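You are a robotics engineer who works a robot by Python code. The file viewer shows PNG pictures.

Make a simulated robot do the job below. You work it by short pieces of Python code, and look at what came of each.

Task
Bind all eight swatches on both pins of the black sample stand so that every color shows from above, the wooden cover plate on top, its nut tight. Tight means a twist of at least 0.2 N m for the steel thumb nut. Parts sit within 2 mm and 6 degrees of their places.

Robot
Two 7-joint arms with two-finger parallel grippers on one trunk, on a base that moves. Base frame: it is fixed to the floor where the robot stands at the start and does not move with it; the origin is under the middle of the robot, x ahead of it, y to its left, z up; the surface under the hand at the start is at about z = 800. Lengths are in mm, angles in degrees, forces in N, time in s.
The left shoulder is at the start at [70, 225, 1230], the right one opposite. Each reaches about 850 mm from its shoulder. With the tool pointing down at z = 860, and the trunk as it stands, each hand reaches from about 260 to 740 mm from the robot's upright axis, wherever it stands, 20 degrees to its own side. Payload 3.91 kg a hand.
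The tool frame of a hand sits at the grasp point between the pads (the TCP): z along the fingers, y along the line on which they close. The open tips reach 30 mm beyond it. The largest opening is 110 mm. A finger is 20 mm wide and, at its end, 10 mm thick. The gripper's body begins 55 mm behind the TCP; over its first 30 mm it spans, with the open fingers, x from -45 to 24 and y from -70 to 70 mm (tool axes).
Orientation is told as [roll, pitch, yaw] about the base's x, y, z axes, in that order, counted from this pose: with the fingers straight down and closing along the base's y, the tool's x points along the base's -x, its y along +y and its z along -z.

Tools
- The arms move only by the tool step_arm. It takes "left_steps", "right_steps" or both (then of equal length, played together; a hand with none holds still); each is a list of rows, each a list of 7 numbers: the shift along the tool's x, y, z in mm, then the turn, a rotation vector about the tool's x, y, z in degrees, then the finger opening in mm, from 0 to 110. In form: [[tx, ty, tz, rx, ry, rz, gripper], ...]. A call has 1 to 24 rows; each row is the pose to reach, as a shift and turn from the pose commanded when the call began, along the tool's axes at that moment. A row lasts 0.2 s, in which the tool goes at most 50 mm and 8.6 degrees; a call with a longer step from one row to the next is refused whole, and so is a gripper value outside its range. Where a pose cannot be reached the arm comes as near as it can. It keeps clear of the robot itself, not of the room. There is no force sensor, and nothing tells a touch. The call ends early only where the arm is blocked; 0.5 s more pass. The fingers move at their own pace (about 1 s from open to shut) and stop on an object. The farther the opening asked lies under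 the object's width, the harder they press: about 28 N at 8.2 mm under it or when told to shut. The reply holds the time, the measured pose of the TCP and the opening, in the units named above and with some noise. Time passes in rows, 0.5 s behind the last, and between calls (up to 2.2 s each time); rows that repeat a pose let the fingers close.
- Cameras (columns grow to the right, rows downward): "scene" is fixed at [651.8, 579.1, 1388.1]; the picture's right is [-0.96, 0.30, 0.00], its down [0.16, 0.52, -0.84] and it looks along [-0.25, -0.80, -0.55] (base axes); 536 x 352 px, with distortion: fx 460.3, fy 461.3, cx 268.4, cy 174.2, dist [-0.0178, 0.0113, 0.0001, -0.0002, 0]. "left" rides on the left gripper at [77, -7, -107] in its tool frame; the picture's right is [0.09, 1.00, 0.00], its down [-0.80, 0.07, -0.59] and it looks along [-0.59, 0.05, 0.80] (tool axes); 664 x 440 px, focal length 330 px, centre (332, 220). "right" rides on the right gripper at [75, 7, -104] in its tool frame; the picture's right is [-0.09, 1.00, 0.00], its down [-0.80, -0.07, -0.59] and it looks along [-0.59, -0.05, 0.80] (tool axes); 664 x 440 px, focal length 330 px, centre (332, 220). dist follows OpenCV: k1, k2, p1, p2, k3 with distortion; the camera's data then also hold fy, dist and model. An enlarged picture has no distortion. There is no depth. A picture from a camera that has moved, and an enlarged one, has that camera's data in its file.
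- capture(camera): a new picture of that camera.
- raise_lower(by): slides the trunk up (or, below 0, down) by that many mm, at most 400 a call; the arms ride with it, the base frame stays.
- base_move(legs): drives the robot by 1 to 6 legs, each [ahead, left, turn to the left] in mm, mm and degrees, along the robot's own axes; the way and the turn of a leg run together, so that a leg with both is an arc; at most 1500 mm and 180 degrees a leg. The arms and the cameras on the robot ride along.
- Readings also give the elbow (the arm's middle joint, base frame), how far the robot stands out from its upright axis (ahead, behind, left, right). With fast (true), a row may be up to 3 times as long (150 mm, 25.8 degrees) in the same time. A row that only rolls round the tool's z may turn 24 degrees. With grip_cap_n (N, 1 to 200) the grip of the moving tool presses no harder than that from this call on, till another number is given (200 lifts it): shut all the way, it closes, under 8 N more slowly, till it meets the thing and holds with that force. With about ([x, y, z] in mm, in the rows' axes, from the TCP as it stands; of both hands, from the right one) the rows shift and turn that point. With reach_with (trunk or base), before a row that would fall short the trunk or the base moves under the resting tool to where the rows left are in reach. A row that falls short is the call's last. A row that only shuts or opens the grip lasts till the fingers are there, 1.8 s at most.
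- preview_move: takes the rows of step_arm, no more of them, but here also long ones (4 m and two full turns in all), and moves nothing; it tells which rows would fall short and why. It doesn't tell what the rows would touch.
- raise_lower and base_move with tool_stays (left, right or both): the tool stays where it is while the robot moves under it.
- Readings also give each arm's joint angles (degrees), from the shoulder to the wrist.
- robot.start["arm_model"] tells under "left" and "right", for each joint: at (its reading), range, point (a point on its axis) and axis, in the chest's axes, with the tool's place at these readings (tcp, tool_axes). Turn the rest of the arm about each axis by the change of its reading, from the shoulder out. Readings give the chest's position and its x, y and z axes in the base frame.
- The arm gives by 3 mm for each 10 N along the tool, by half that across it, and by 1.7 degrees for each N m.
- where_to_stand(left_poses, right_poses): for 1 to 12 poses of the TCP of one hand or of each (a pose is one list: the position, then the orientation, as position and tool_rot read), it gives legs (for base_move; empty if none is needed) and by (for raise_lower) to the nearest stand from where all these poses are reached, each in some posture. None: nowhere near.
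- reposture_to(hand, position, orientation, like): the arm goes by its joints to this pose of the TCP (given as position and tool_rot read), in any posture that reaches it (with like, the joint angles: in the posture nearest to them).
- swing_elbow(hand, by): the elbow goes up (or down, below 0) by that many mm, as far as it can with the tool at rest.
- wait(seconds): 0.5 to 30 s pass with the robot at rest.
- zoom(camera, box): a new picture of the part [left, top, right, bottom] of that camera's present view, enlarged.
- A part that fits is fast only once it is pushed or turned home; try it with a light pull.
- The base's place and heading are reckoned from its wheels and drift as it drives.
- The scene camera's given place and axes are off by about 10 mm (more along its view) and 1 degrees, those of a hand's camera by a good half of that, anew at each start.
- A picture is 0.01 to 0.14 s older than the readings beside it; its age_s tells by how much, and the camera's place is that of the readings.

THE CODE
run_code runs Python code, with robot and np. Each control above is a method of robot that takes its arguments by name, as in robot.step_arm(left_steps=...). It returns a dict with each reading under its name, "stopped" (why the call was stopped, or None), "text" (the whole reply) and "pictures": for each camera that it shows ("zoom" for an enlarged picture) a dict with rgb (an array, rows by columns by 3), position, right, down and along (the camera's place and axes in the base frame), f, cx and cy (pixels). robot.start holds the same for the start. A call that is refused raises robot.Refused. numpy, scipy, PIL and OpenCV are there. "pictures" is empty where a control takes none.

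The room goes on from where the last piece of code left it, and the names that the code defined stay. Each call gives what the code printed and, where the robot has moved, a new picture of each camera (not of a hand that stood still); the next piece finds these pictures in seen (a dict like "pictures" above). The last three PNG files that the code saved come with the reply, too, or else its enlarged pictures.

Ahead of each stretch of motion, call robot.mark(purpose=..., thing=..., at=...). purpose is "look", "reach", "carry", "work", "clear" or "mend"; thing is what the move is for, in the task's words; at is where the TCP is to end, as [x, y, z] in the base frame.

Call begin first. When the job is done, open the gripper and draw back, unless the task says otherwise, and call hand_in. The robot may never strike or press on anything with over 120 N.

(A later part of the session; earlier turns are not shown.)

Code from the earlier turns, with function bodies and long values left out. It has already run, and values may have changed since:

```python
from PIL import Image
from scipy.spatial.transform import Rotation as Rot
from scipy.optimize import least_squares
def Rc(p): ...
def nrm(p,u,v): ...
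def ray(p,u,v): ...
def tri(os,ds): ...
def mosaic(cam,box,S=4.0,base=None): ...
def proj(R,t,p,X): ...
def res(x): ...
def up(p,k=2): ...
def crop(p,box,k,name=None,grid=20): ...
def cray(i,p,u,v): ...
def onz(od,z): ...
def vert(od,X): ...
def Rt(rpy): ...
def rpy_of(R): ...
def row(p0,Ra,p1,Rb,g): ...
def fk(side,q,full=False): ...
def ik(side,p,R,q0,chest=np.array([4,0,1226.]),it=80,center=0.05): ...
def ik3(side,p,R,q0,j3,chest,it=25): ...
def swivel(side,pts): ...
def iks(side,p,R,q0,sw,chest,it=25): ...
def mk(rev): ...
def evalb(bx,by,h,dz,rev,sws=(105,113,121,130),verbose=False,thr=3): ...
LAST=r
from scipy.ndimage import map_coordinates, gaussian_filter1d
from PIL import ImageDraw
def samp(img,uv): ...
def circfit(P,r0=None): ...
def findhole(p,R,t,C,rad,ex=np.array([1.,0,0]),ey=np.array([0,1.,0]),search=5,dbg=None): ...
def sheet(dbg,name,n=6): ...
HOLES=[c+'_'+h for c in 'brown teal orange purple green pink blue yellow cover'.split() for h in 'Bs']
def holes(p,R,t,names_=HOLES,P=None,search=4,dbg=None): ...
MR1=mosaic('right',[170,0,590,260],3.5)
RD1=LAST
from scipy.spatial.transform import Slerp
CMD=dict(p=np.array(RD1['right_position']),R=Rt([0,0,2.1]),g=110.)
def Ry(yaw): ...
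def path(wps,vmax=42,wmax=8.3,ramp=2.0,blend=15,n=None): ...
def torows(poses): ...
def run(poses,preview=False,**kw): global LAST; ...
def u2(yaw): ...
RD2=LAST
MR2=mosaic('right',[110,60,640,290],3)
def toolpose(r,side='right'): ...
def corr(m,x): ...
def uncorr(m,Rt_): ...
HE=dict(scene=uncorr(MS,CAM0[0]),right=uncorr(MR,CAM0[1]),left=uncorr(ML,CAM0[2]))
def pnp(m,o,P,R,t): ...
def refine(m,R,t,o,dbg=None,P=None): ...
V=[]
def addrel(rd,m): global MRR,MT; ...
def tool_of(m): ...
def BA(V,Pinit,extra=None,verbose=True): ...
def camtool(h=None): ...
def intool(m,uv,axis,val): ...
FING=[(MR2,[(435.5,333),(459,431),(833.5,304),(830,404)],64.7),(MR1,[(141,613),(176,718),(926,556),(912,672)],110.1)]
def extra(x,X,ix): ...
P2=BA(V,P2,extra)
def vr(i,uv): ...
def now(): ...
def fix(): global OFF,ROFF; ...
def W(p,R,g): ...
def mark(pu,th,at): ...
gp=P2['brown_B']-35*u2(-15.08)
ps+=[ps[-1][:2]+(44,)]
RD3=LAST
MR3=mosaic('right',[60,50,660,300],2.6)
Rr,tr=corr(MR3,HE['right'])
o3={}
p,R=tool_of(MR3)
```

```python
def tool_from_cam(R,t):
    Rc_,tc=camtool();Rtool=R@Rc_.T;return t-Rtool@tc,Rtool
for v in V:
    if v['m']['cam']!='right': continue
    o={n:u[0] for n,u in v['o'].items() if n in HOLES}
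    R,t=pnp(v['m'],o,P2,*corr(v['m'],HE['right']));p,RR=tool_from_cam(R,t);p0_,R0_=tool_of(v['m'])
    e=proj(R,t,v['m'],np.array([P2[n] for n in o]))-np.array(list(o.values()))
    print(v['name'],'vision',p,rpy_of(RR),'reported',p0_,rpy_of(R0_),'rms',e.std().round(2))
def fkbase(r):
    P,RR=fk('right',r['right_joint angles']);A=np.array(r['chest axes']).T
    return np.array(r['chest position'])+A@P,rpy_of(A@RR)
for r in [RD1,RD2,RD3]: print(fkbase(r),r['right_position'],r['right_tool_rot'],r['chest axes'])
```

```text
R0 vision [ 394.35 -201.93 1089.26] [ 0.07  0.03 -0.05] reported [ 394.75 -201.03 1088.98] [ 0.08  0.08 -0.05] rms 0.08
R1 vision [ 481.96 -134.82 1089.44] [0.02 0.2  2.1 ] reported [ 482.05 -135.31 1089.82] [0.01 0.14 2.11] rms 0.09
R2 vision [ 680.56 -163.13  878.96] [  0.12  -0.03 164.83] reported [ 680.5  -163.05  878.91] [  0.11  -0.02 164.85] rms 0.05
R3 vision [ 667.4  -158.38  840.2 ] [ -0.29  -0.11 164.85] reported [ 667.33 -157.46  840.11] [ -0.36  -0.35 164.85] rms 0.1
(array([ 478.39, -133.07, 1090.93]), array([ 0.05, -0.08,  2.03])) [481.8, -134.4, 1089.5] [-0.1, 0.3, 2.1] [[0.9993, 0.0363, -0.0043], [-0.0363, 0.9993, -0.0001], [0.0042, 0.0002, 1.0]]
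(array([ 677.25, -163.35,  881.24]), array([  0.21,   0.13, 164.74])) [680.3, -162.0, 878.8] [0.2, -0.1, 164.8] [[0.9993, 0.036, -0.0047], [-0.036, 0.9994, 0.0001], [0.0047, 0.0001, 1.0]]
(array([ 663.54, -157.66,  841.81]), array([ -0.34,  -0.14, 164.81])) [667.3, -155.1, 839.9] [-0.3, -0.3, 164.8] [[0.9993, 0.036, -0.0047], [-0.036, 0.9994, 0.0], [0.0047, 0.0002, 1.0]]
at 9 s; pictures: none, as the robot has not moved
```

```python
def pinview(v,C,z0,z1,w=7,res=0.08):
    R,t=v['pose'];d=C[:2]-t[:2];d/=np.linalg.norm(d);e=np.array([d[1],-d[0],0])
    a=np.arange(-w,w,res);z=np.arange(z1,z0,-res);A,ZZ=np.meshgrid(a,z)
    pts=np.c_[C[0]+A.ravel()*e[0],C[1]+A.ravel()*e[1],ZZ.ravel()]
    return samp(v['m']['rgb'],proj(R,t,v['m'],pts)).reshape(len(z),len(a),3),a,z,e
PIN=dict(thick=np.array([602.1,43.5,857]),thin=np.array([577.5,51.8,846.3]))
ims=[];eq={k:[] for k in PIN}
for k,C in PIN.items():
    for i in [0,2,3,4]:
        I,a,z,e=pinview(V[i],C,803,865)
        zz=(z>815)&(z<(838 if k=='thick' else 840))
        pr=I[zz].mean(0).mean(1);d=gaussian_filter1d(pr,2,order=1);rr=3.2 if k=='thick' else 2.2
        L=np.abs(a+rr)<0.8;Rr_=np.abs(a-rr)<0.8
        al=a[L][np.abs(d[L]).argmax()];ar=a[Rr_][np.abs(d[Rr_]).argmax()]
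        print(k,V[i]['name'],round(al,2),round(ar,2),'dia',round(ar-al,2),'mid',round((al+ar)/2,2),e);eq[k].append((e[:2],(al+ar)/2))
        im=Image.fromarray((255*(I/255).clip(0,1)**0.7).astype(np.uint8));dr=ImageDraw.Draw(im)
        for zl in range(805,865,5): y=(865-zl)/0.08;dr.line([0,y,10,y],fill=(255,255,0));dr.text((12,y-5),str(zl),fill=(255,255,0))
        ims.append(im)
    s=np.linalg.lstsq(np.array([a for a,b in eq[k]]),np.array([b for a,b in eq[k]]),rcond=None)[0];print(k,C[:2]+s)
sheet(ims,'a.png',8)
def ortho(m,R,t,C,yaw,xr,yr,res=0.2):
    ex=u2(yaw);ey=u2(yaw+90);xs=np.arange(xr[1],xr[0],-res);ys=np.arange(yr[1],yr[0],-res);Y,X=np.meshgrid(ys,xs)
    return samp(m['rgb'],proj(R,t,m,C+X.ravel()[:,None]*ex+Y.ravel()[:,None]*ey)).reshape(len(xs),len(ys),3),xs,ys
ims=[]
for i in [0,1,2,3]:
    I,xs,ys=ortho(V[i]['m'],*V[i]['pose'],np.array([602.1,43.5,808]),-18.3,(-180,50),(-60,60),0.3);ims.append(Image.fromarray(I.clip(0,255).astype(np.uint8)))
    side=-45 if i in(0,2) else 45
    sel=np.abs(ys-side)<5;pts=[]
    for j in range(len(xs)):
        if -150<xs[j]<-40:
            d=np.abs(gaussian_filter1d(I[j].mean(1),1.5,order=1))*sel;k=d.argmax();w_=d[k-2:k+3]**2;pts.append((xs[j],(ys[k-2:k+3]*w_).sum()/w_.sum()))
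    c=np.polyfit(*np.array(pts).T,1);print(V[i]['name'],'edge yaw',-18.3+np.degrees(c[0]),'offset at pin',c[1])
sheet(ims,'b.png',4)
```

```text
thick S0 -3.24 2.92 dia 6.16 mid -0.16 [-0.99  0.1   0.  ]
thick L0 -2.92 3.16 dia 6.08 mid 0.12 [-0.45 -0.89  0.  ]
thick R1 -3.0 3.32 dia 6.32 mid 0.16 [ 0.65 -0.76  0.  ]
thick L1 -3.08 3.08 dia 6.16 mid 0.0 [-0.77 -0.63  0.  ]
thick [602.22  43.34]
thin S0 -2.12 1.88 dia 4.0 mid -0.12 [-0.99  0.15  0.  ]
thin L0 -1.8 2.28 dia 4.08 mid 0.24 [-0.47 -0.88  0.  ]
thin R1 -1.96 2.28 dia 4.24 mid 0.16 [ 0.71 -0.71  0.  ]
thin L1 -1.96 2.2 dia 4.16 mid 0.12 [-0.81 -0.58  0.  ]
thin [577.54  51.54]
S0 edge yaw -18.214662876709646 offset at pin -43.93576737895925
R0 edge yaw -18.27572567665321 offset at pin 43.43095560558117
L0 edge yaw -18.989016583396158 offset at pin -47.22040638628536
R1 edge yaw -18.181122094372387 offset at pin 43.93425074016325
at 9 s; pictures: a.png, b.png
```

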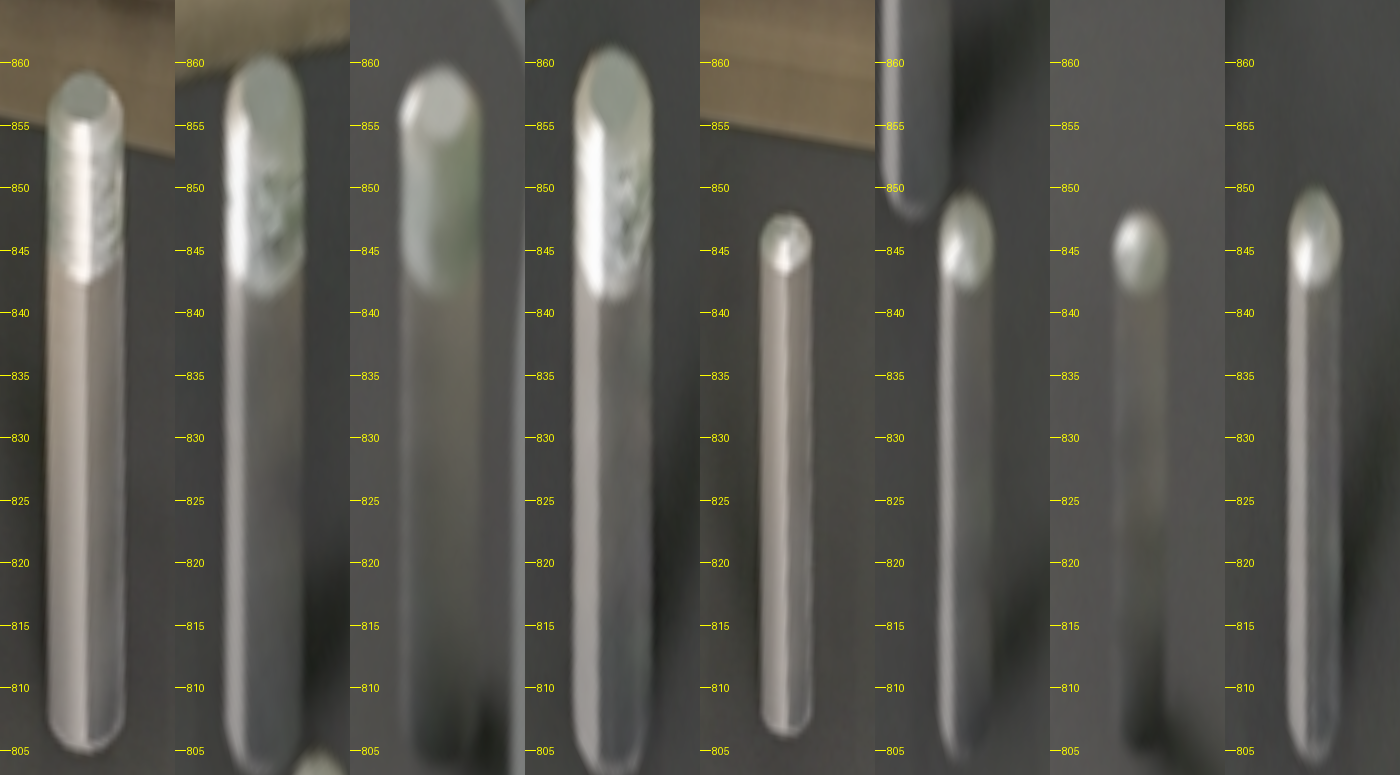

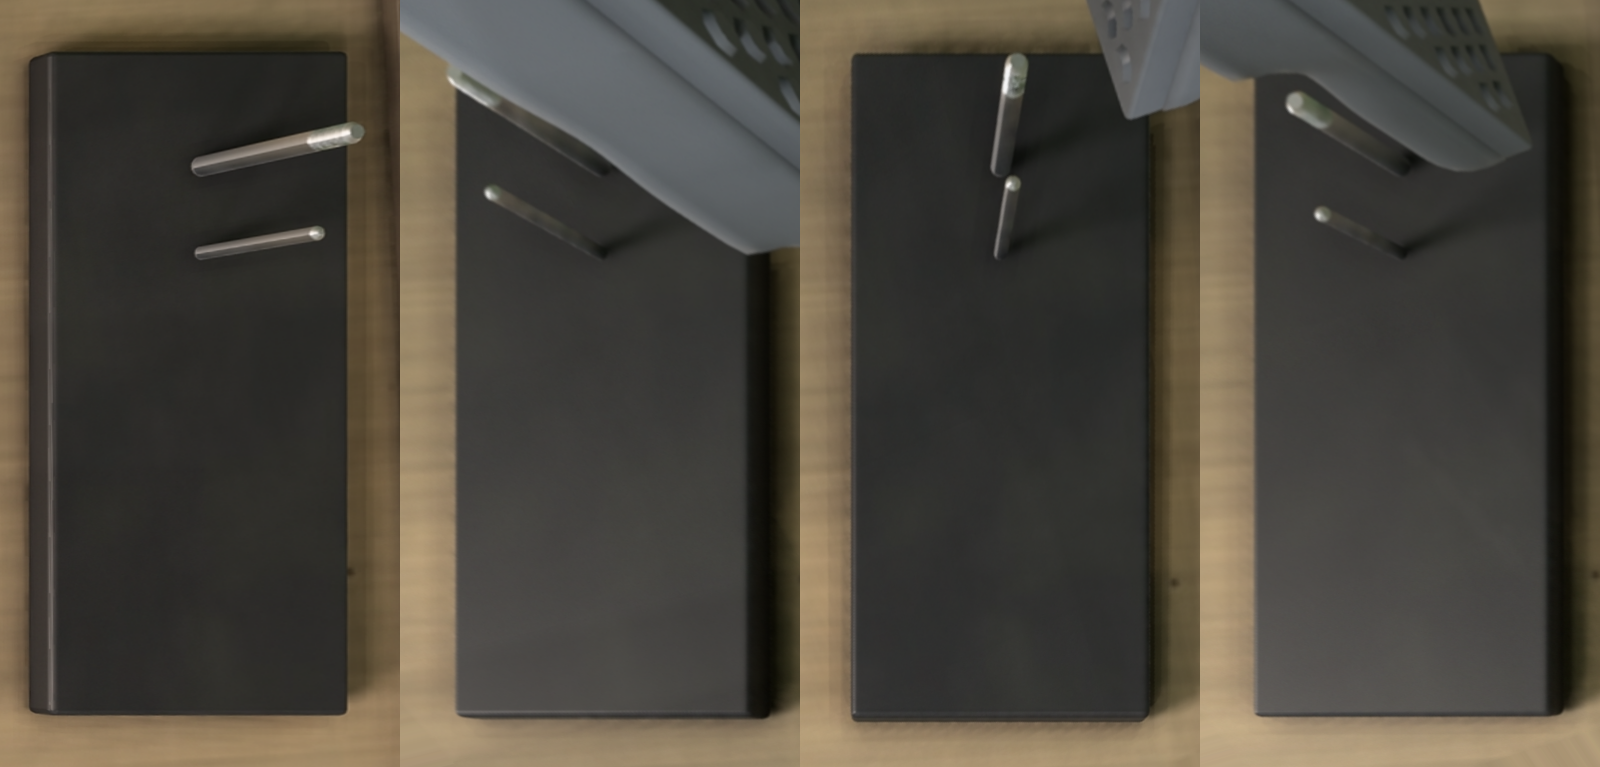

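```python
PT=np.array([602.22,43.34,857.1]);SY=-18.25
SW=55.0
def held(m,B0,dbg=None,xr=(-20,10),w=None):
    """pose of the held plate in the tool frame from its two holes and its side edges"""
    w=w or SW
    R,t=camtool();B0=np.array(B0,float)
    hB=findhole(m,R,t,B0,3.5,search=2.5,dbg=dbg);hs=findhole(m,R,t,hB['X']+[-26,0,0],2.5,search=1.5,dbg=dbg)
    E=[]
    for sg in(-1,1):
        for x in np.linspace(*xr,25):
            ys=np.arange(-2,2,0.04);pts=hB['X']+np.c_[np.full(len(ys),x),sg*w/2+ys,0*ys]
            uv=proj(R,t,m,pts);d=np.linalg.norm(gaussian_filter1d(samp(m['rgb'],uv),4,axis=0,order=1,mode='nearest'),axis=1)
            E.append((sg,*uv[d.argmax()]))
    E=np.array(E);D=(R@np.c_[(E[:,1]-m['cx'])/m['f'],(E[:,2]-m['cy'])/m['f'],np.ones(len(E))].T).T
    Dh=np.array([R@np.r_[nrm(m,*h['uv']),1] for h in(hB,hs)])
    def loc(x,D):
        Rs=Rot.from_rotvec(x[3:],degrees=True).as_matrix();o=Rs.T@(t-x[:3]);d=D@Rs;return o+d*(-o[2]/d[:,2:3])
    def res(x):
        return np.r_[(loc(x,D)[:,1]-E[:,0]*w/2)/0.1,(loc(x,Dh)[:,:2]-[[0,0],[-26,0]]).ravel()/0.03,x[3]/0.5,x[4]/3]
    s=least_squares(res,np.r_[hB['X'],0,0,0],loss='soft_l1')
    print('held: B',s.x[:3],'rot',s.x[3:],'rms %.2f'%np.sqrt(np.mean(s.fun**2)),'r',round(hB['r'],2),round(hs['r'],2))
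    return s.x[:3],Rot.from_rotvec(s.x[3:],degrees=True).as_matrix()
for w in (55,55.3,55.6): HB,HR=held(MR3,[35.5,0,24.3],w=w)
pv,Rv=tool_from_cam(*pnp(MR3,{n:u[0] for n,u in V[-1]['o'].items()},P2,*corr(MR3,HE['right'])))
print('expected z in tool',Rv.T@(P2['brown_B']-pv), Rot.from_matrix(Rv.T@Ry(164.92)).as_rotvec(degrees=True))
```

```text
held: B [36.63 -0.13 21.16] rot [-0.14  2.11 -0.04] rms 0.75 r 3.41 2.4
held: B [36.34 -0.18 21.92] rot [-0.2   1.76 -0.06] rms 0.61 r 3.41 2.4
held: B [36.05 -0.24 22.69] rot [-0.18  1.35 -0.09] rms 0.44 r 3.41 2.4
expected z in tool [35.57  0.11 24.35] [-0.29  0.11 -0.07]
at 9 s; pictures: none, as the robot has not moved
```

```python
for w in (55.9,56.1,56.3): HB,HR=held(MR3,[35.5,0,24.3],w=w)
SW=56.1
HB=np.array([35.57,-0.2,24.3])
OFF=np.array([0.0,-1.3,0.75]);ROFF=np.eye(3)
def tcp_for(B,HB,R): return np.array(B,float)-R@HB
RS=Ry(180+SY)
hov=tcp_for(PT+[0,0,4+3.5],HB,RS)
mark('carry','brown swatch',tcp_for([PT[0],PT[1],813],HB,RS))
p=CMD['p']+OFF
ps=path([W(p+[0,0,45],Ry(164.9),44),W([*(p[:2]*0.75+hov[:2]*0.25),905],Ry(164),44),W(hov+[0,0,18],RS,44),W(hov,RS,44)],vmax=32,ramp=2.5,blend=8)
print(np.array([a[0] for a in ps]))
if run(ps,preview=True): run(ps);now_=now();print(now_[0],rpy_of(now_[1]),hov)
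```

```text
held: B [35.77 -0.29 23.46] rot [-0.18  0.87 -0.12] rms 0.32 r 3.41 2.4
held: B [35.58 -0.32 23.98] rot [-0.25  0.54 -0.14] rms 0.25 r 3.41 2.4
held: B [35.39 -0.36 24.49] rot [-0.21  0.2  -0.17] rms 0.21 r 3.41 2.4
[[ 667.72 -157.19  846.09]
 [ 667.71 -157.18  865.08]
 [ 663.34 -147.82  887.72]
 [ 650.76 -120.86  898.01]
 [ 637.8   -93.11  904.31]
 [ 624.26  -64.1   904.73]
 [ 610.92  -35.54  905.07]
 [ 597.59   -6.98  905.41]
 [ 584.25   21.59  905.75]
 [ 571.68   48.51  905.25]
 [ 568.48   55.36  894.4 ]
 [ 568.38   55.59  888.15]]
12 rows: every row is in reach
rows 12 t 12.3 stopped None | pos [566.2, 55.3, 890.6] rot [0.0, 0.0, 161.7] w 54.8
   meas-cmd [-2.18 -0.29  2.45] [ 0.    0.   -0.05] q [96.6, 9.9, -113.5, 84.4, -68.1, 8.5, 5.2] chest [84.9, 54.2, 1232.1]
[565.95  55.36 890.3 ] [ -0.01  -0.23 161.86] [568.38  54.29 888.9 ]
at 12 s; pictures: scene, right
```

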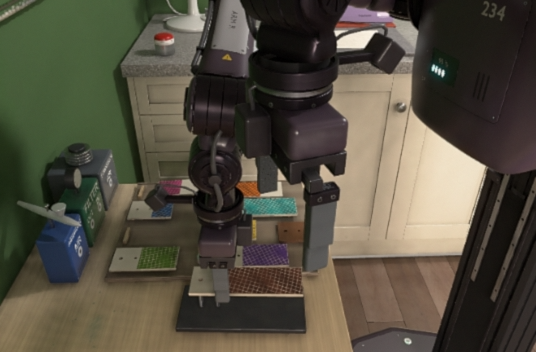

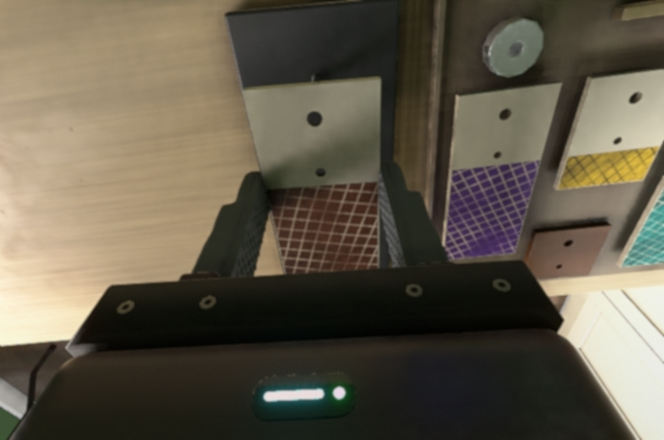

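```python
SW=56.3
MR4=mosaic('right',[210,0,664,290],2.8);Image.fromarray(MR4['rgb']).save('a.png')
print(tool_of(MR4)[0],rpy_of(tool_of(MR4)[1]))
ONTRAY=[h for h in HOLES if 'brown' not in h]
def locate(m,names_,name=None,search=3):
    R,t=corr(m,HE['right']);o={}
    for it in range(2):
        o={}
        for n in names_:
            rad=3.5 if n[-1]=='B' else 2.5
            h=findhole(m,R,t,P2[n],rad,search=search if it==0 else 1.0)
            if h and h['err']<0.1 and abs(h['r']-rad)<0.2 and h['score']>3: o[n]=h['uv']
        R0_,t0_=corr(m,HE['right']);p0_,Rt0=tool_of(m);X=np.array([P2[n] for n in o]);U=np.array(list(o.values()));Rct,tct=camtool()
        def f(x):
            Rtool=Rot.from_rotvec(x[3:],degrees=True).as_matrix()@Rt0;return Rtool@Rct,p0_+x[:3]+Rtool@tct
        s=least_squares(lambda x:np.r_[(proj(*f(x),m,X)-U).ravel()/0.4,x[:3]/0.6,x[3:]/0.13],np.zeros(6),loss='soft_l1',f_scale=2)
        R,t=f(s.x)
    p,RR=tool_from_cam(R,t)
    print('located by',list(o),'rms %.2f'%np.sqrt(np.mean(s.fun**2)),'\n  tcp',p,rpy_of(RR),'vs reported',s.x,'\n  true-cmd',p-CMD['p'],Rot.from_matrix(RR@CMD['R'].T).as_rotvec(degrees=True))
    if name: V.append(dict(name=name,m=m,o={n:(u,0.6) for n,u in o.items()},pre=0,pose=(R,t)))
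    return p,RR,R,t
p,RR,R,t=locate(MR4,['purple_B','purple_s','yellow_B','yellow_s','cover_B','cover_s'],'R4')
HB,HR=held(MR4,HB)
Bw=p+RR@HB;print('hole B',Bw,'minus pin',Bw-PT,'swatch rpy',rpy_of(RR@HR))
MS4=mosaic('scene',[180,255,260,315],6);
im=crop(MS4,(0,0,480,360),3,grid=0);dr=ImageDraw.Draw(im)
Rs,ts=V[0]['pose']
for X,c in [(Bw,'red'),(PT,'cyan'),([PT[0],PT[1],Bw[2]],'yellow')]:
    u=(proj(Rs,ts,MS4,X)[0]+0.5)*3;dr.ellipse([u[0]-3,u[1]-3,u[0]+3,u[1]+3],outline=c)
im.save('b.png')
```

```text
[565.95  55.36 890.3 ] [ -0.01  -0.23 161.86]
located by ['purple_B', 'purple_s', 'yellow_B', 'yellow_s', 'cover_B', 'cover_s'] rms 0.41 
  tcp [566.27  54.83 890.2 ] [ -0.08  -0.23 161.75] vs reported [ 0.31 -0.53 -0.1   0.07 -0.02 -0.11] 
  true-cmd [-2.11 -0.76  2.05] [ 0.15  0.19 -0.  ]
held: B [35.43 -0.36 24.34] rot [-0.09  0.56 -0.27] rms 0.45 r 3.42 2.44
hole B [599.95  44.14 865.72] minus pin [-2.27  0.8   8.62] swatch rpy [  0.01   0.33 162.02]
at 12 s; pictures: a.png, b.png
```

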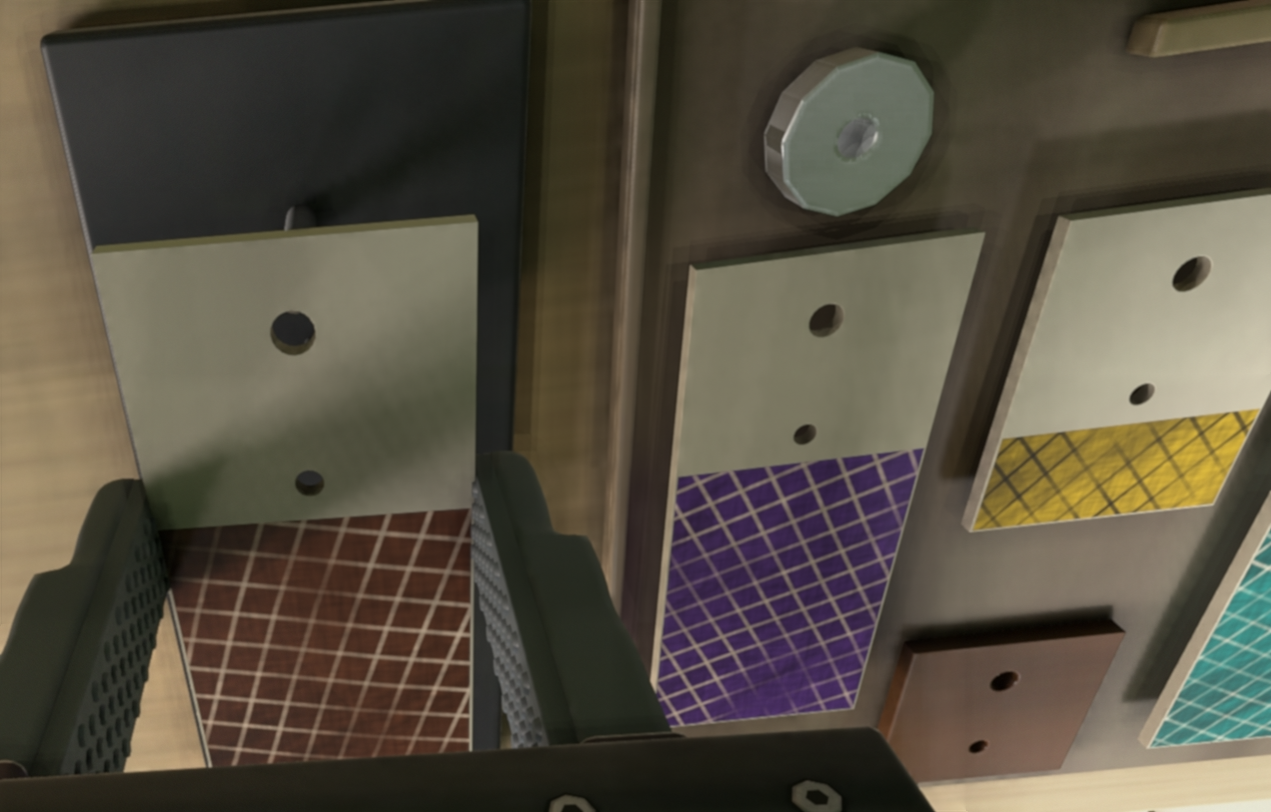

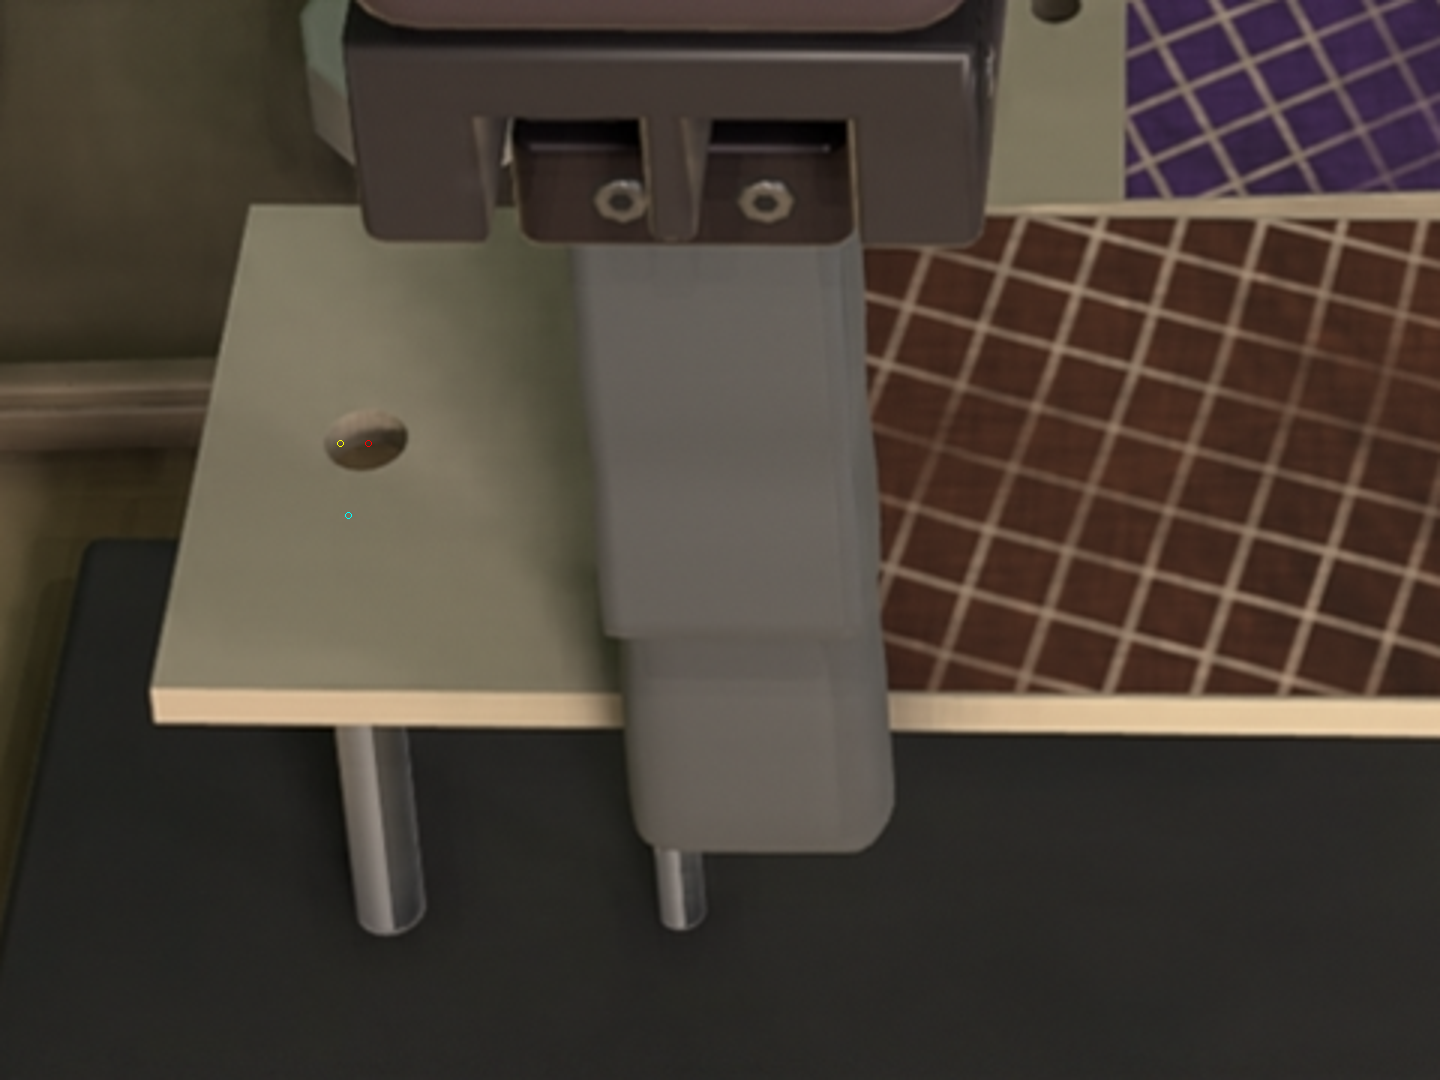

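```python
def scenehole(Bw,dbg=None,rad=3.5):
    Rs,ts=V[0]['pose'];u=proj(Rs,ts,dict(f=460.3,cx=268.4,cy=174.2),Bw)[0]
    m=robot.zoom(camera='scene',box=[u[0]-44,u[1]-25,u[0]+45.3,u[1]+33.6])['pictures']['zoom']
    h=findhole(m,Rs,ts,Bw,rad,search=2,dbg=dbg);print('scene hole - estimate',h['X']-Bw,'r %.2f err %.2f'%(h['r'],h['err']))
    d=Rs@np.r_[nrm(m,*h['uv']),1];return m,(ts,d/np.linalg.norm(d))
def inS(v): return np.array([v@u2(SY),v@u2(SY+90),v[2]])
def check(name=None,refs=None,thick=4,save=True):
    global HB,HR,Bw,TP,TR,MM
    MM=mosaic('right',[225,20,664,290],2.9)
    TP,TR,R,t=locate(MM,refs or ONTRAY,name)
    HB,HR=held(MM,HB)
    B1=TP+TR@HB
    ms,od=scenehole(B1)
    d=(B1-t)/np.linalg.norm(B1-t);B2,e=tri([t,od[0]],[d,od[1]])
    Bw=(B1+B2)/2
    print('hole-pin (along,left,up): hand',inS(B1-PT),'both',inS(B2-PT),'miss',np.round(e,2),'swatch rpy',rpy_of(TR@HR),'gap %.1f'%(Bw[2]-thick-PT[2]))
    if save:
        a=crop(MM,(90,150,420,510),2,grid=0);b=up(ms,2);im=Image.new('RGB',(660+1072,720));im.paste(a,(0,0));im.paste(b,(660,0));im.save('a.png')
def nudge(dp,dyaw=0,n=2,g=None):
    R=Rot.from_euler('z',dyaw,degrees=True).as_matrix()@CMD['R']
    p=CMD['p']+dp+CMD['R']@HB-R@HB
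    return (p,R,CMD['g'] if g is None else g)
a=nudge(np.array([2.1,-0.75,-1.5]),-0.1);b=nudge(np.array([2.1,-0.75,-3.4]),-0.1)
run([a,b]);check()
```

```text
rows 2 t 13.0 stopped None | pos [569.2, 56.2, 886.6] rot [0.0, 0.0, 161.7] w 54.8
   meas-cmd [-1.3   1.3   1.85] [0.   0.   0.05] q [96.1, 9.6, -113.9, 83.4, -67.8, 8.5, 4.5] chest [85.0, 54.5, 1232.1]
located by ['purple_B', 'purple_s', 'yellow_B', 'yellow_s', 'cover_B', 'cover_s'] rms 0.60 
  tcp [569.53  54.59 885.95] [ -0.05  -0.22 161.75] vs reported [ 0.39  0.12  1.1   0.02  0.12 -0.04] 
  true-cmd [-0.97 -0.31  1.2 ] [0.11 0.19 0.1 ]
held: B [35.61 -0.42 23.84] rot [ 0.07  1.07 -0.42] rms 1.72 r 3.42 2.44
scene hole - estimate [-0.03 -0.34  0.  ] r 3.49 err 0.03
hole-pin (along,left,up): hand [0.94 0.88 4.87] both [1.   0.84 5.14] miss [0.05 0.05] swatch rpy [ -0.12   0.85 162.17] gap 1.0
at 13 s; pictures: scene, right, a.png
```

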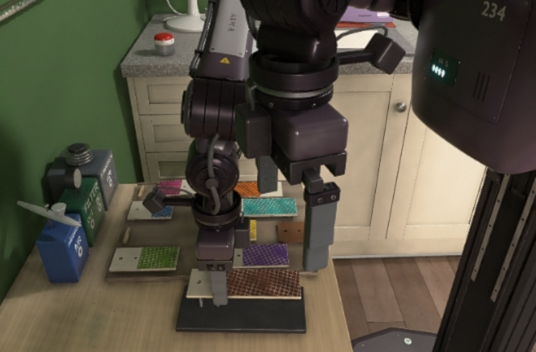

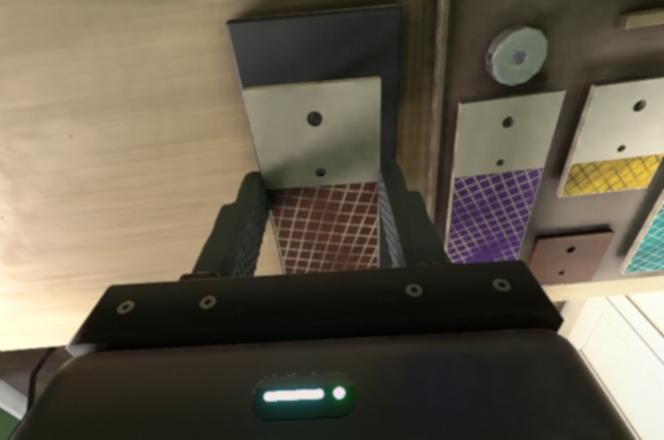

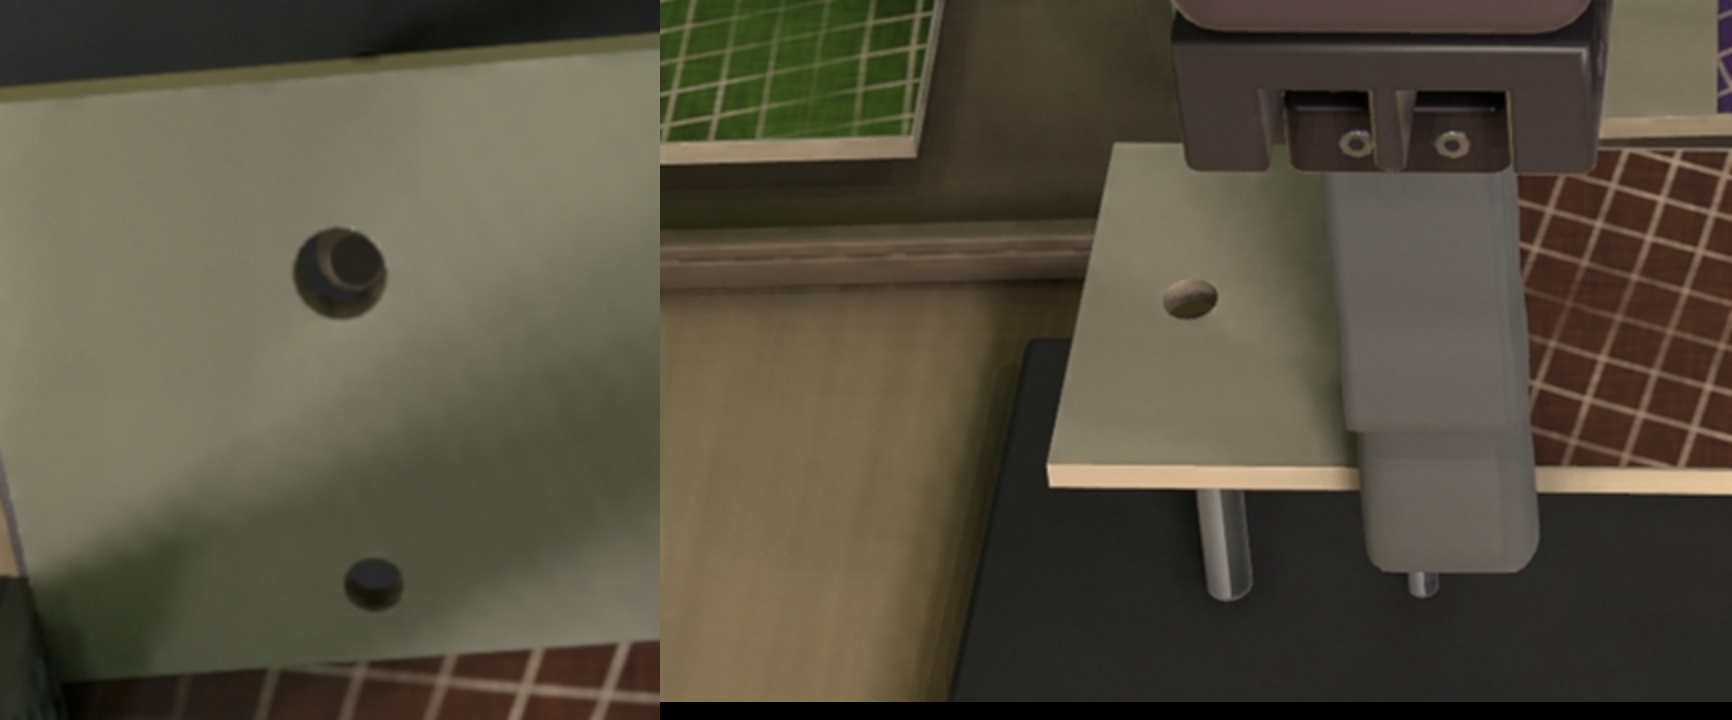

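```python
def held2(m,zB=None,pitch=0.,dbg=None,B0=None):
    """holes of the held plate in the tool frame, its top face taken at tool z = zB"""
    R,t=camtool();B0=np.array(HB if B0 is None else B0,float)
    if zB is not None: B0[2]=zB
    hB=findhole(m,R,t,B0,3.5,search=2.5,dbg=dbg);hs=findhole(m,R,t,hB['X']+[-26,0,0],2.5,search=1.5,dbg=dbg)
    d=hB['X']-hs['X'];print('holes in tool',hB['X'],hs['X'],'dist %.2f yaw %.2f'%(np.linalg.norm(d),np.degrees(np.arctan2(d[1],d[0]))),'err %.2f %.2f'%(hB['err'],hs['err']))
    return hB['X'],hs['X']
for m in (MR3,MR4,MM): held2(m,24.35)
HB=np.array([35.5,-0.35,24.35])
d=-0.9*u2(SY)-0.85*u2(SY+90)
ps=[nudge(d+[0,0,z],-0.15) for z in(-0.3,-2,-5,-8)]
run(ps)
MM=mosaic('right',[225,20,664,290],2.9);TP,TR,R,t=locate(MM,ONTRAY)
B,s_=held2(MM,24.35);print('B-pin',inS(TP+TR@B-PT),'s-pin',inS(TP+TR@s_-(PT-26*u2(SY))))
ms,od=scenehole(TP+TR@B)
a=crop(MM,(90,150,420,510),2,grid=0);b=up(ms,2);im=Image.new('RGB',(660+1072,720));im.paste(a,(0,0));im.paste(b,(660,0));im.save('a.png')
```

```text
holes in tool [35.44 -0.37 24.35] [ 9.52 -0.26 24.35] dist 25.92 yaw -0.22 err 0.01 0.02
holes in tool [35.45 -0.35 24.35] [ 9.54 -0.24 24.35] dist 25.91 yaw -0.24 err 0.01 0.01
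holes in tool [35.47 -0.33 24.35] [ 9.56 -0.26 24.35] dist 25.91 yaw -0.15 err 0.01 0.01
rows 4 t 14.1 stopped None | pos [568.4, 55.8, 876.8] rot [0.1, -0.2, 161.3] w 54.8
   meas-cmd [-1.    1.34  0.05] [-0.03  0.22 -0.2 ] q [95.1, 9.4, -114.2, 83.0, -67.3, 7.8, 4.9] chest [84.9, 54.5, 1232.1]
located by ['purple_B', 'purple_s', 'yellow_B', 'yellow_s', 'cover_B', 'cover_s'] rms 0.63 
  tcp [568.18  54.25 877.65] [  0.03  -0.28 161.25] vs reported [-1.   -0.04  0.98  0.04  0.06 -0.  ] 
  true-cmd [-1.22 -0.22  0.9 ] [ 0.06  0.27 -0.25]
holes in tool [35.38 -0.32 24.35] [ 9.55 -0.25 24.35] dist 25.83 yaw -0.16 err 0.10 0.01
B-pin [-0.48 -0.3  -3.97] s-pin [-0.31 -0.15 -3.85]
scene hole - estimate [ 0.25 -0.85  0.  ] r 3.58 err 0.08
at 14 s; pictures: scene, right, a.png
```

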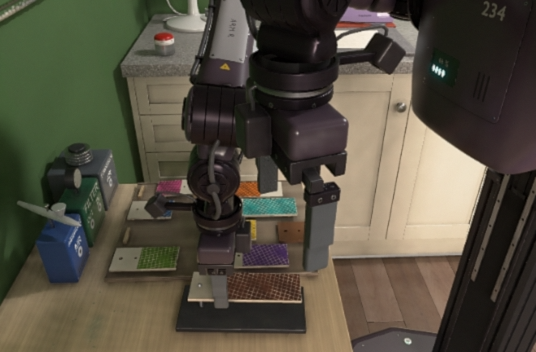

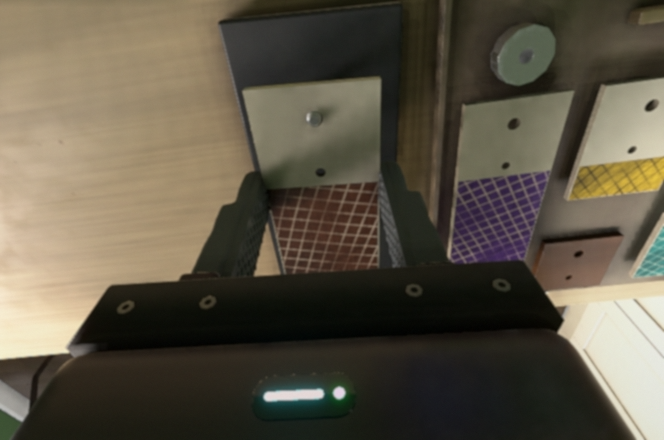

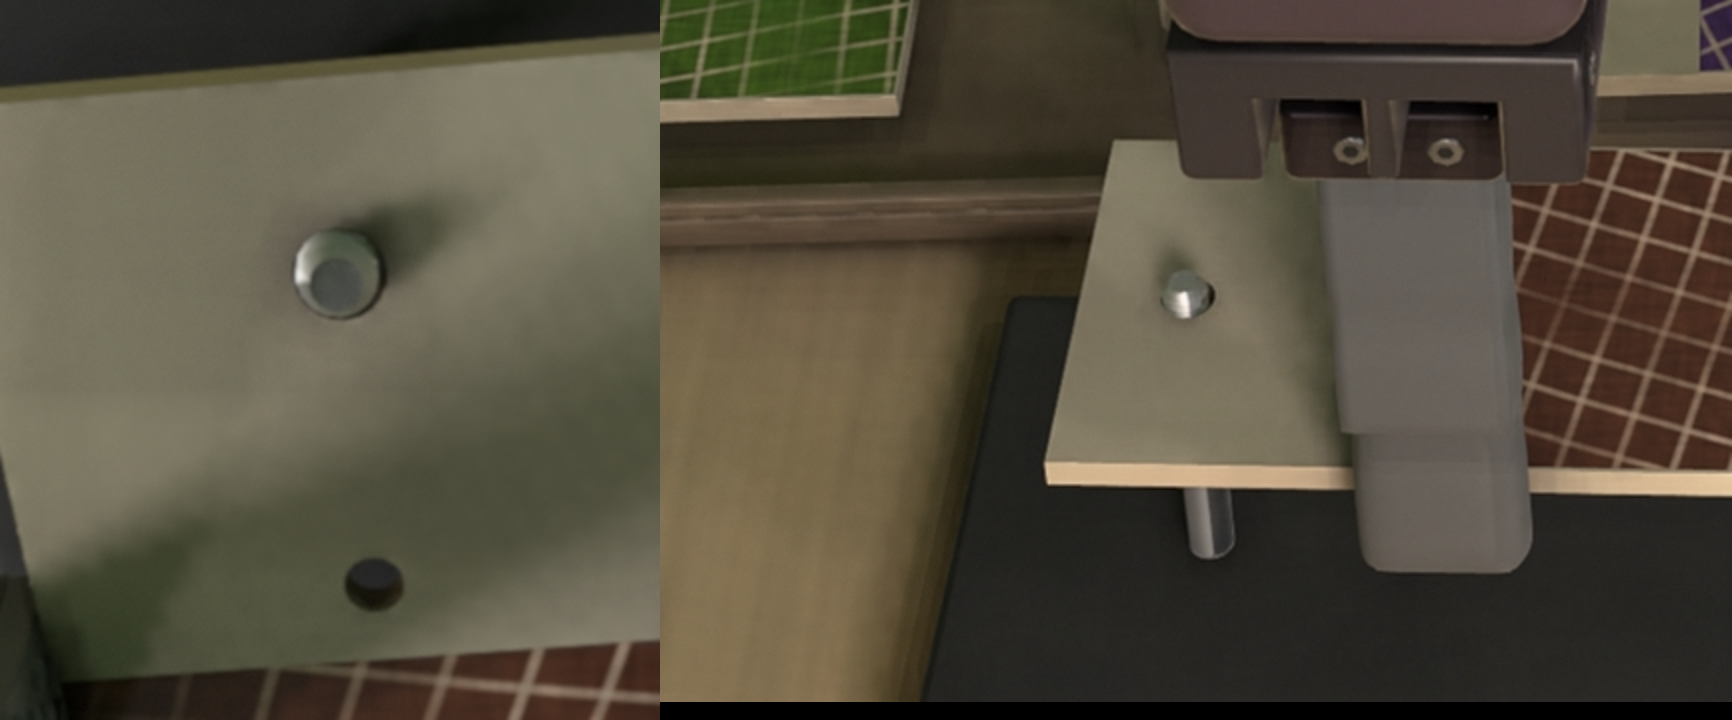

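```python
d=0.3*u2(SY)+0.15*u2(SY+90);dz=838.4-TP[2]
ps=[nudge(d+[0,0,z],0.25) for z in(-2,-5,-10,-18,-27,-34,dz+1.2,dz)]
run(ps)
MM=mosaic('right',[225,20,664,290],2.9);TP,TR,R,t=locate(MM,ONTRAY)
Image.fromarray(MM['rgb']).save('a.png')
up(robot.zoom(camera='scene',box=[170,262,320,345])['pictures']['zoom']).save('b.png')
```

```text
rows 8 t 15.9 stopped None | pos [568.2, 54.9, 839.4] rot [0.0, -0.2, 161.8] w 54.8
   meas-cmd [-1.49  0.54  1.9 ] [0.06 0.19 0.05] q [91.0, 7.9, -116.5, 79.2, -64.1, 5.8, 2.7] chest [83.7, 52.1, 1231.3]
located by ['purple_B', 'purple_s'] rms 0.31 
  tcp [568.67  54.01 840.74] [  0.06  -0.27 161.87] vs reported [-0.49  0.05  0.1  -0.01  0.01 -0.01] 
  true-cmd [-1.02 -0.35  3.24] [0.03 0.28 0.12]
at 16 s; pictures: scene, right, a.png, b.png
```

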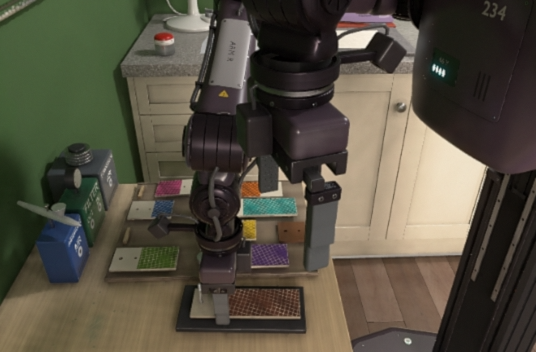

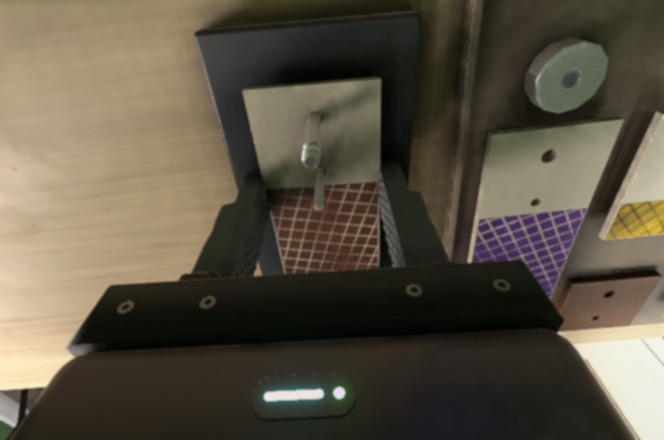

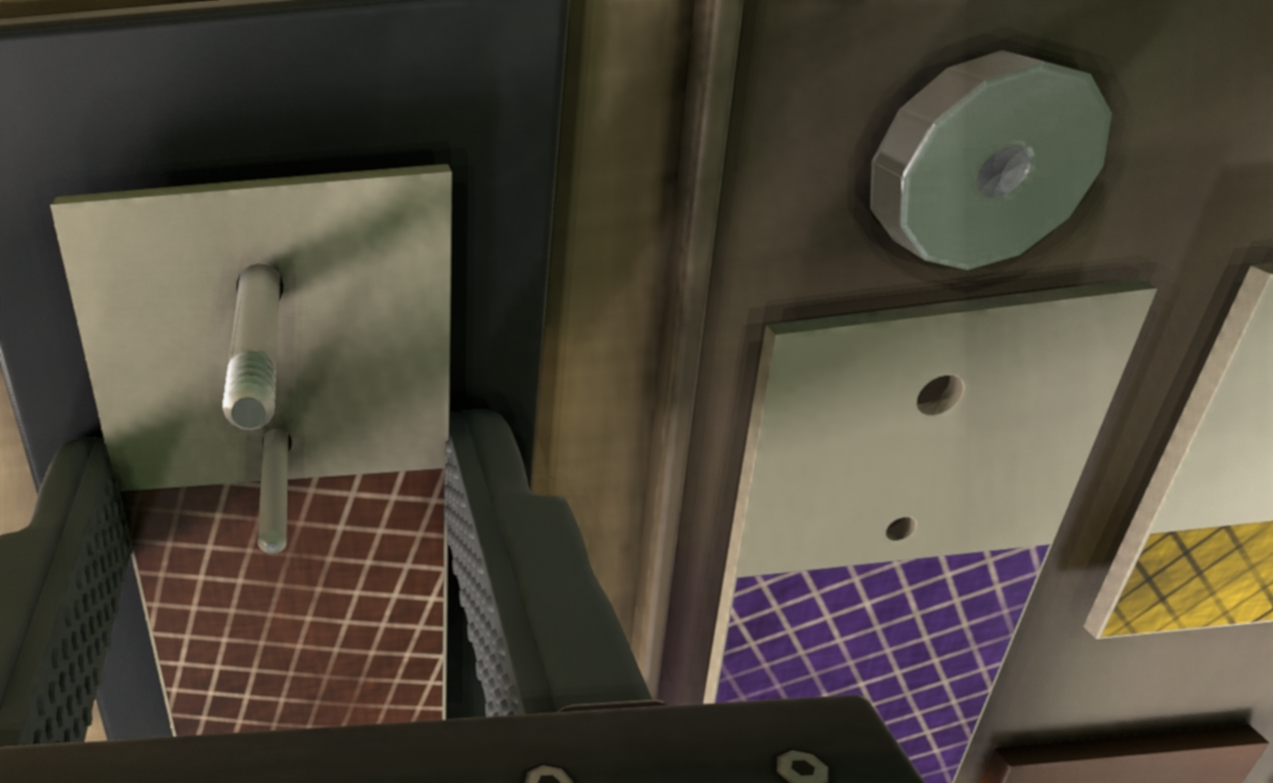

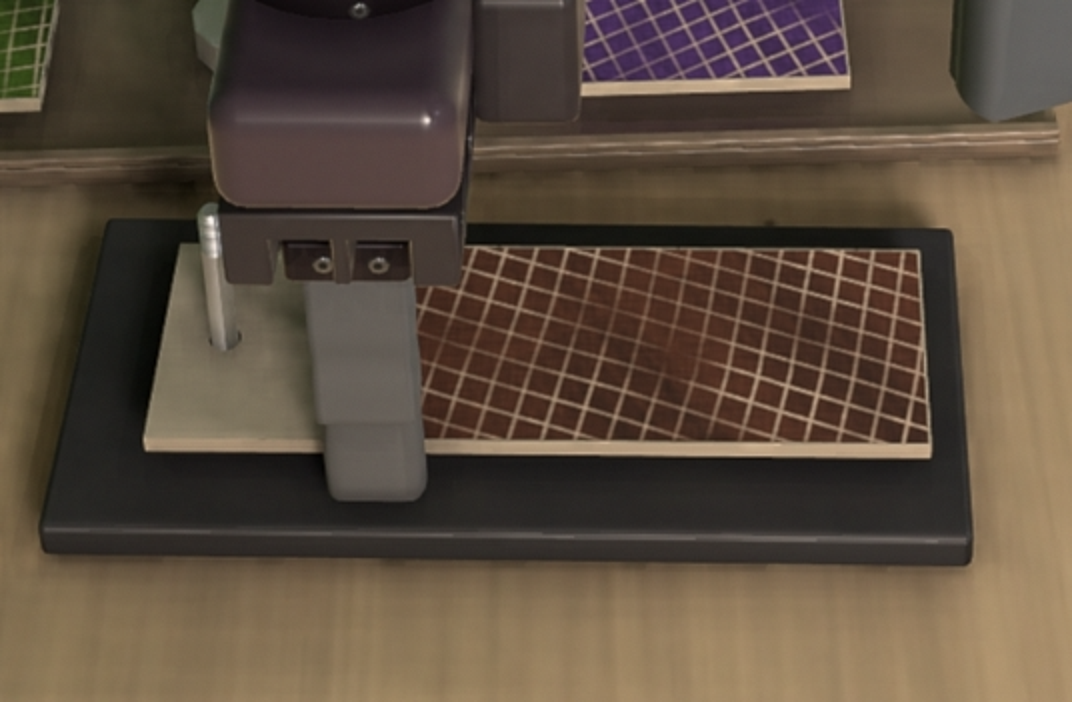

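```python
OFF=np.array([-0.5,-0.8,0.9])
ONTRAY=[h for h in HOLES if 'brown' not in h]
def release_and_go(name,gp,Rg,lower=0.,open_=62.,hover=20,clear=896,thing_done=None,gnew=None):
    a=nudge(np.array([0,0,-lower]))
    mark('clear',thing_done,CMD['p']+[0,0,-lower])
    run(([a] if lower else [])+[a[:2]+(open_,)])
    mark('reach',name,gp)
    p=CMD['p']+OFF;h=gp+[0,0,hover];g=gnew or open_
    Rm=Slerp([0,1],Rot.from_matrix([CMD['R'],Rg]))
    ps=path([(CMD['p']+[0,0,clear+6-p[2]],CMD['R'],open_),W([*(p[:2]*0.75+h[:2]*0.25),clear+6],Rm(0.25).as_matrix(),g),W([*(p[:2]*0.08+h[:2]*0.92),h[2]+20],Rg,g),W(h,Rg,g)],vmax=36,ramp=2.5,blend=8)
    if run(ps,preview=True): run(ps)
GP=P2['teal_B']-35*u2(-15.08);GP[2]=840.3
release_and_go('teal swatch',GP,Ry(164.92),lower=1.0,thing_done='brown swatch')
def look(names_=None,name=None):
    global MM,TP,TR,CR,CT
    MM=mosaic('right',[40,10,664,275],2.2);TP,TR,CR,CT=locate(MM,names_ or ONTRAY,name)
look(name='R5')
print('grasp - tcp',GP-TP)
up(robot.zoom(camera='scene',box=[170,262,320,345])['pictures']['zoom']).save('b.png')
```

```text
rows 2 t 16.7 stopped None | pos [569.9, 53.9, 839.4] rot [0.0, -0.2, 161.8] w 61.5
   meas-cmd [ 0.21 -0.46  2.9 ] [0.06 0.19 0.05] q [91.0, 7.8, -116.4, 79.0, -64.2, 5.8, 2.6] chest [83.7, 52.2, 1231.2]
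12 rows: every row is in reach
rows 12 t 20.2 stopped None | pos [473.0, -178.9, 858.6] rot [-0.1, 0.0, 164.6] w 61.8
   meas-cmd [ 0.14  0.75 -0.8 ] [ 0.1  -0.03 -0.32] q [99.6, 56.6, -124.1, 118.0, -64.2, -7.3, -14.4] chest [85.3, 52.0, 1230.7]
located by ['teal_B', 'teal_s', 'purple_s', 'yellow_B', 'yellow_s'] rms 0.47 
  tcp [ 472.6  -180.88  859.67] [ -0.18  -0.03 164.7 ] vs reported [-0.93 -0.45 -0.04  0.01  0.04 -0.03] 
  true-cmd [-0.26 -1.23  0.27] [ 0.18 -0.02 -0.22]
grasp - tcp [ -0.24   0.43 -19.37]
at 20 s; pictures: scene, right, b.png
```

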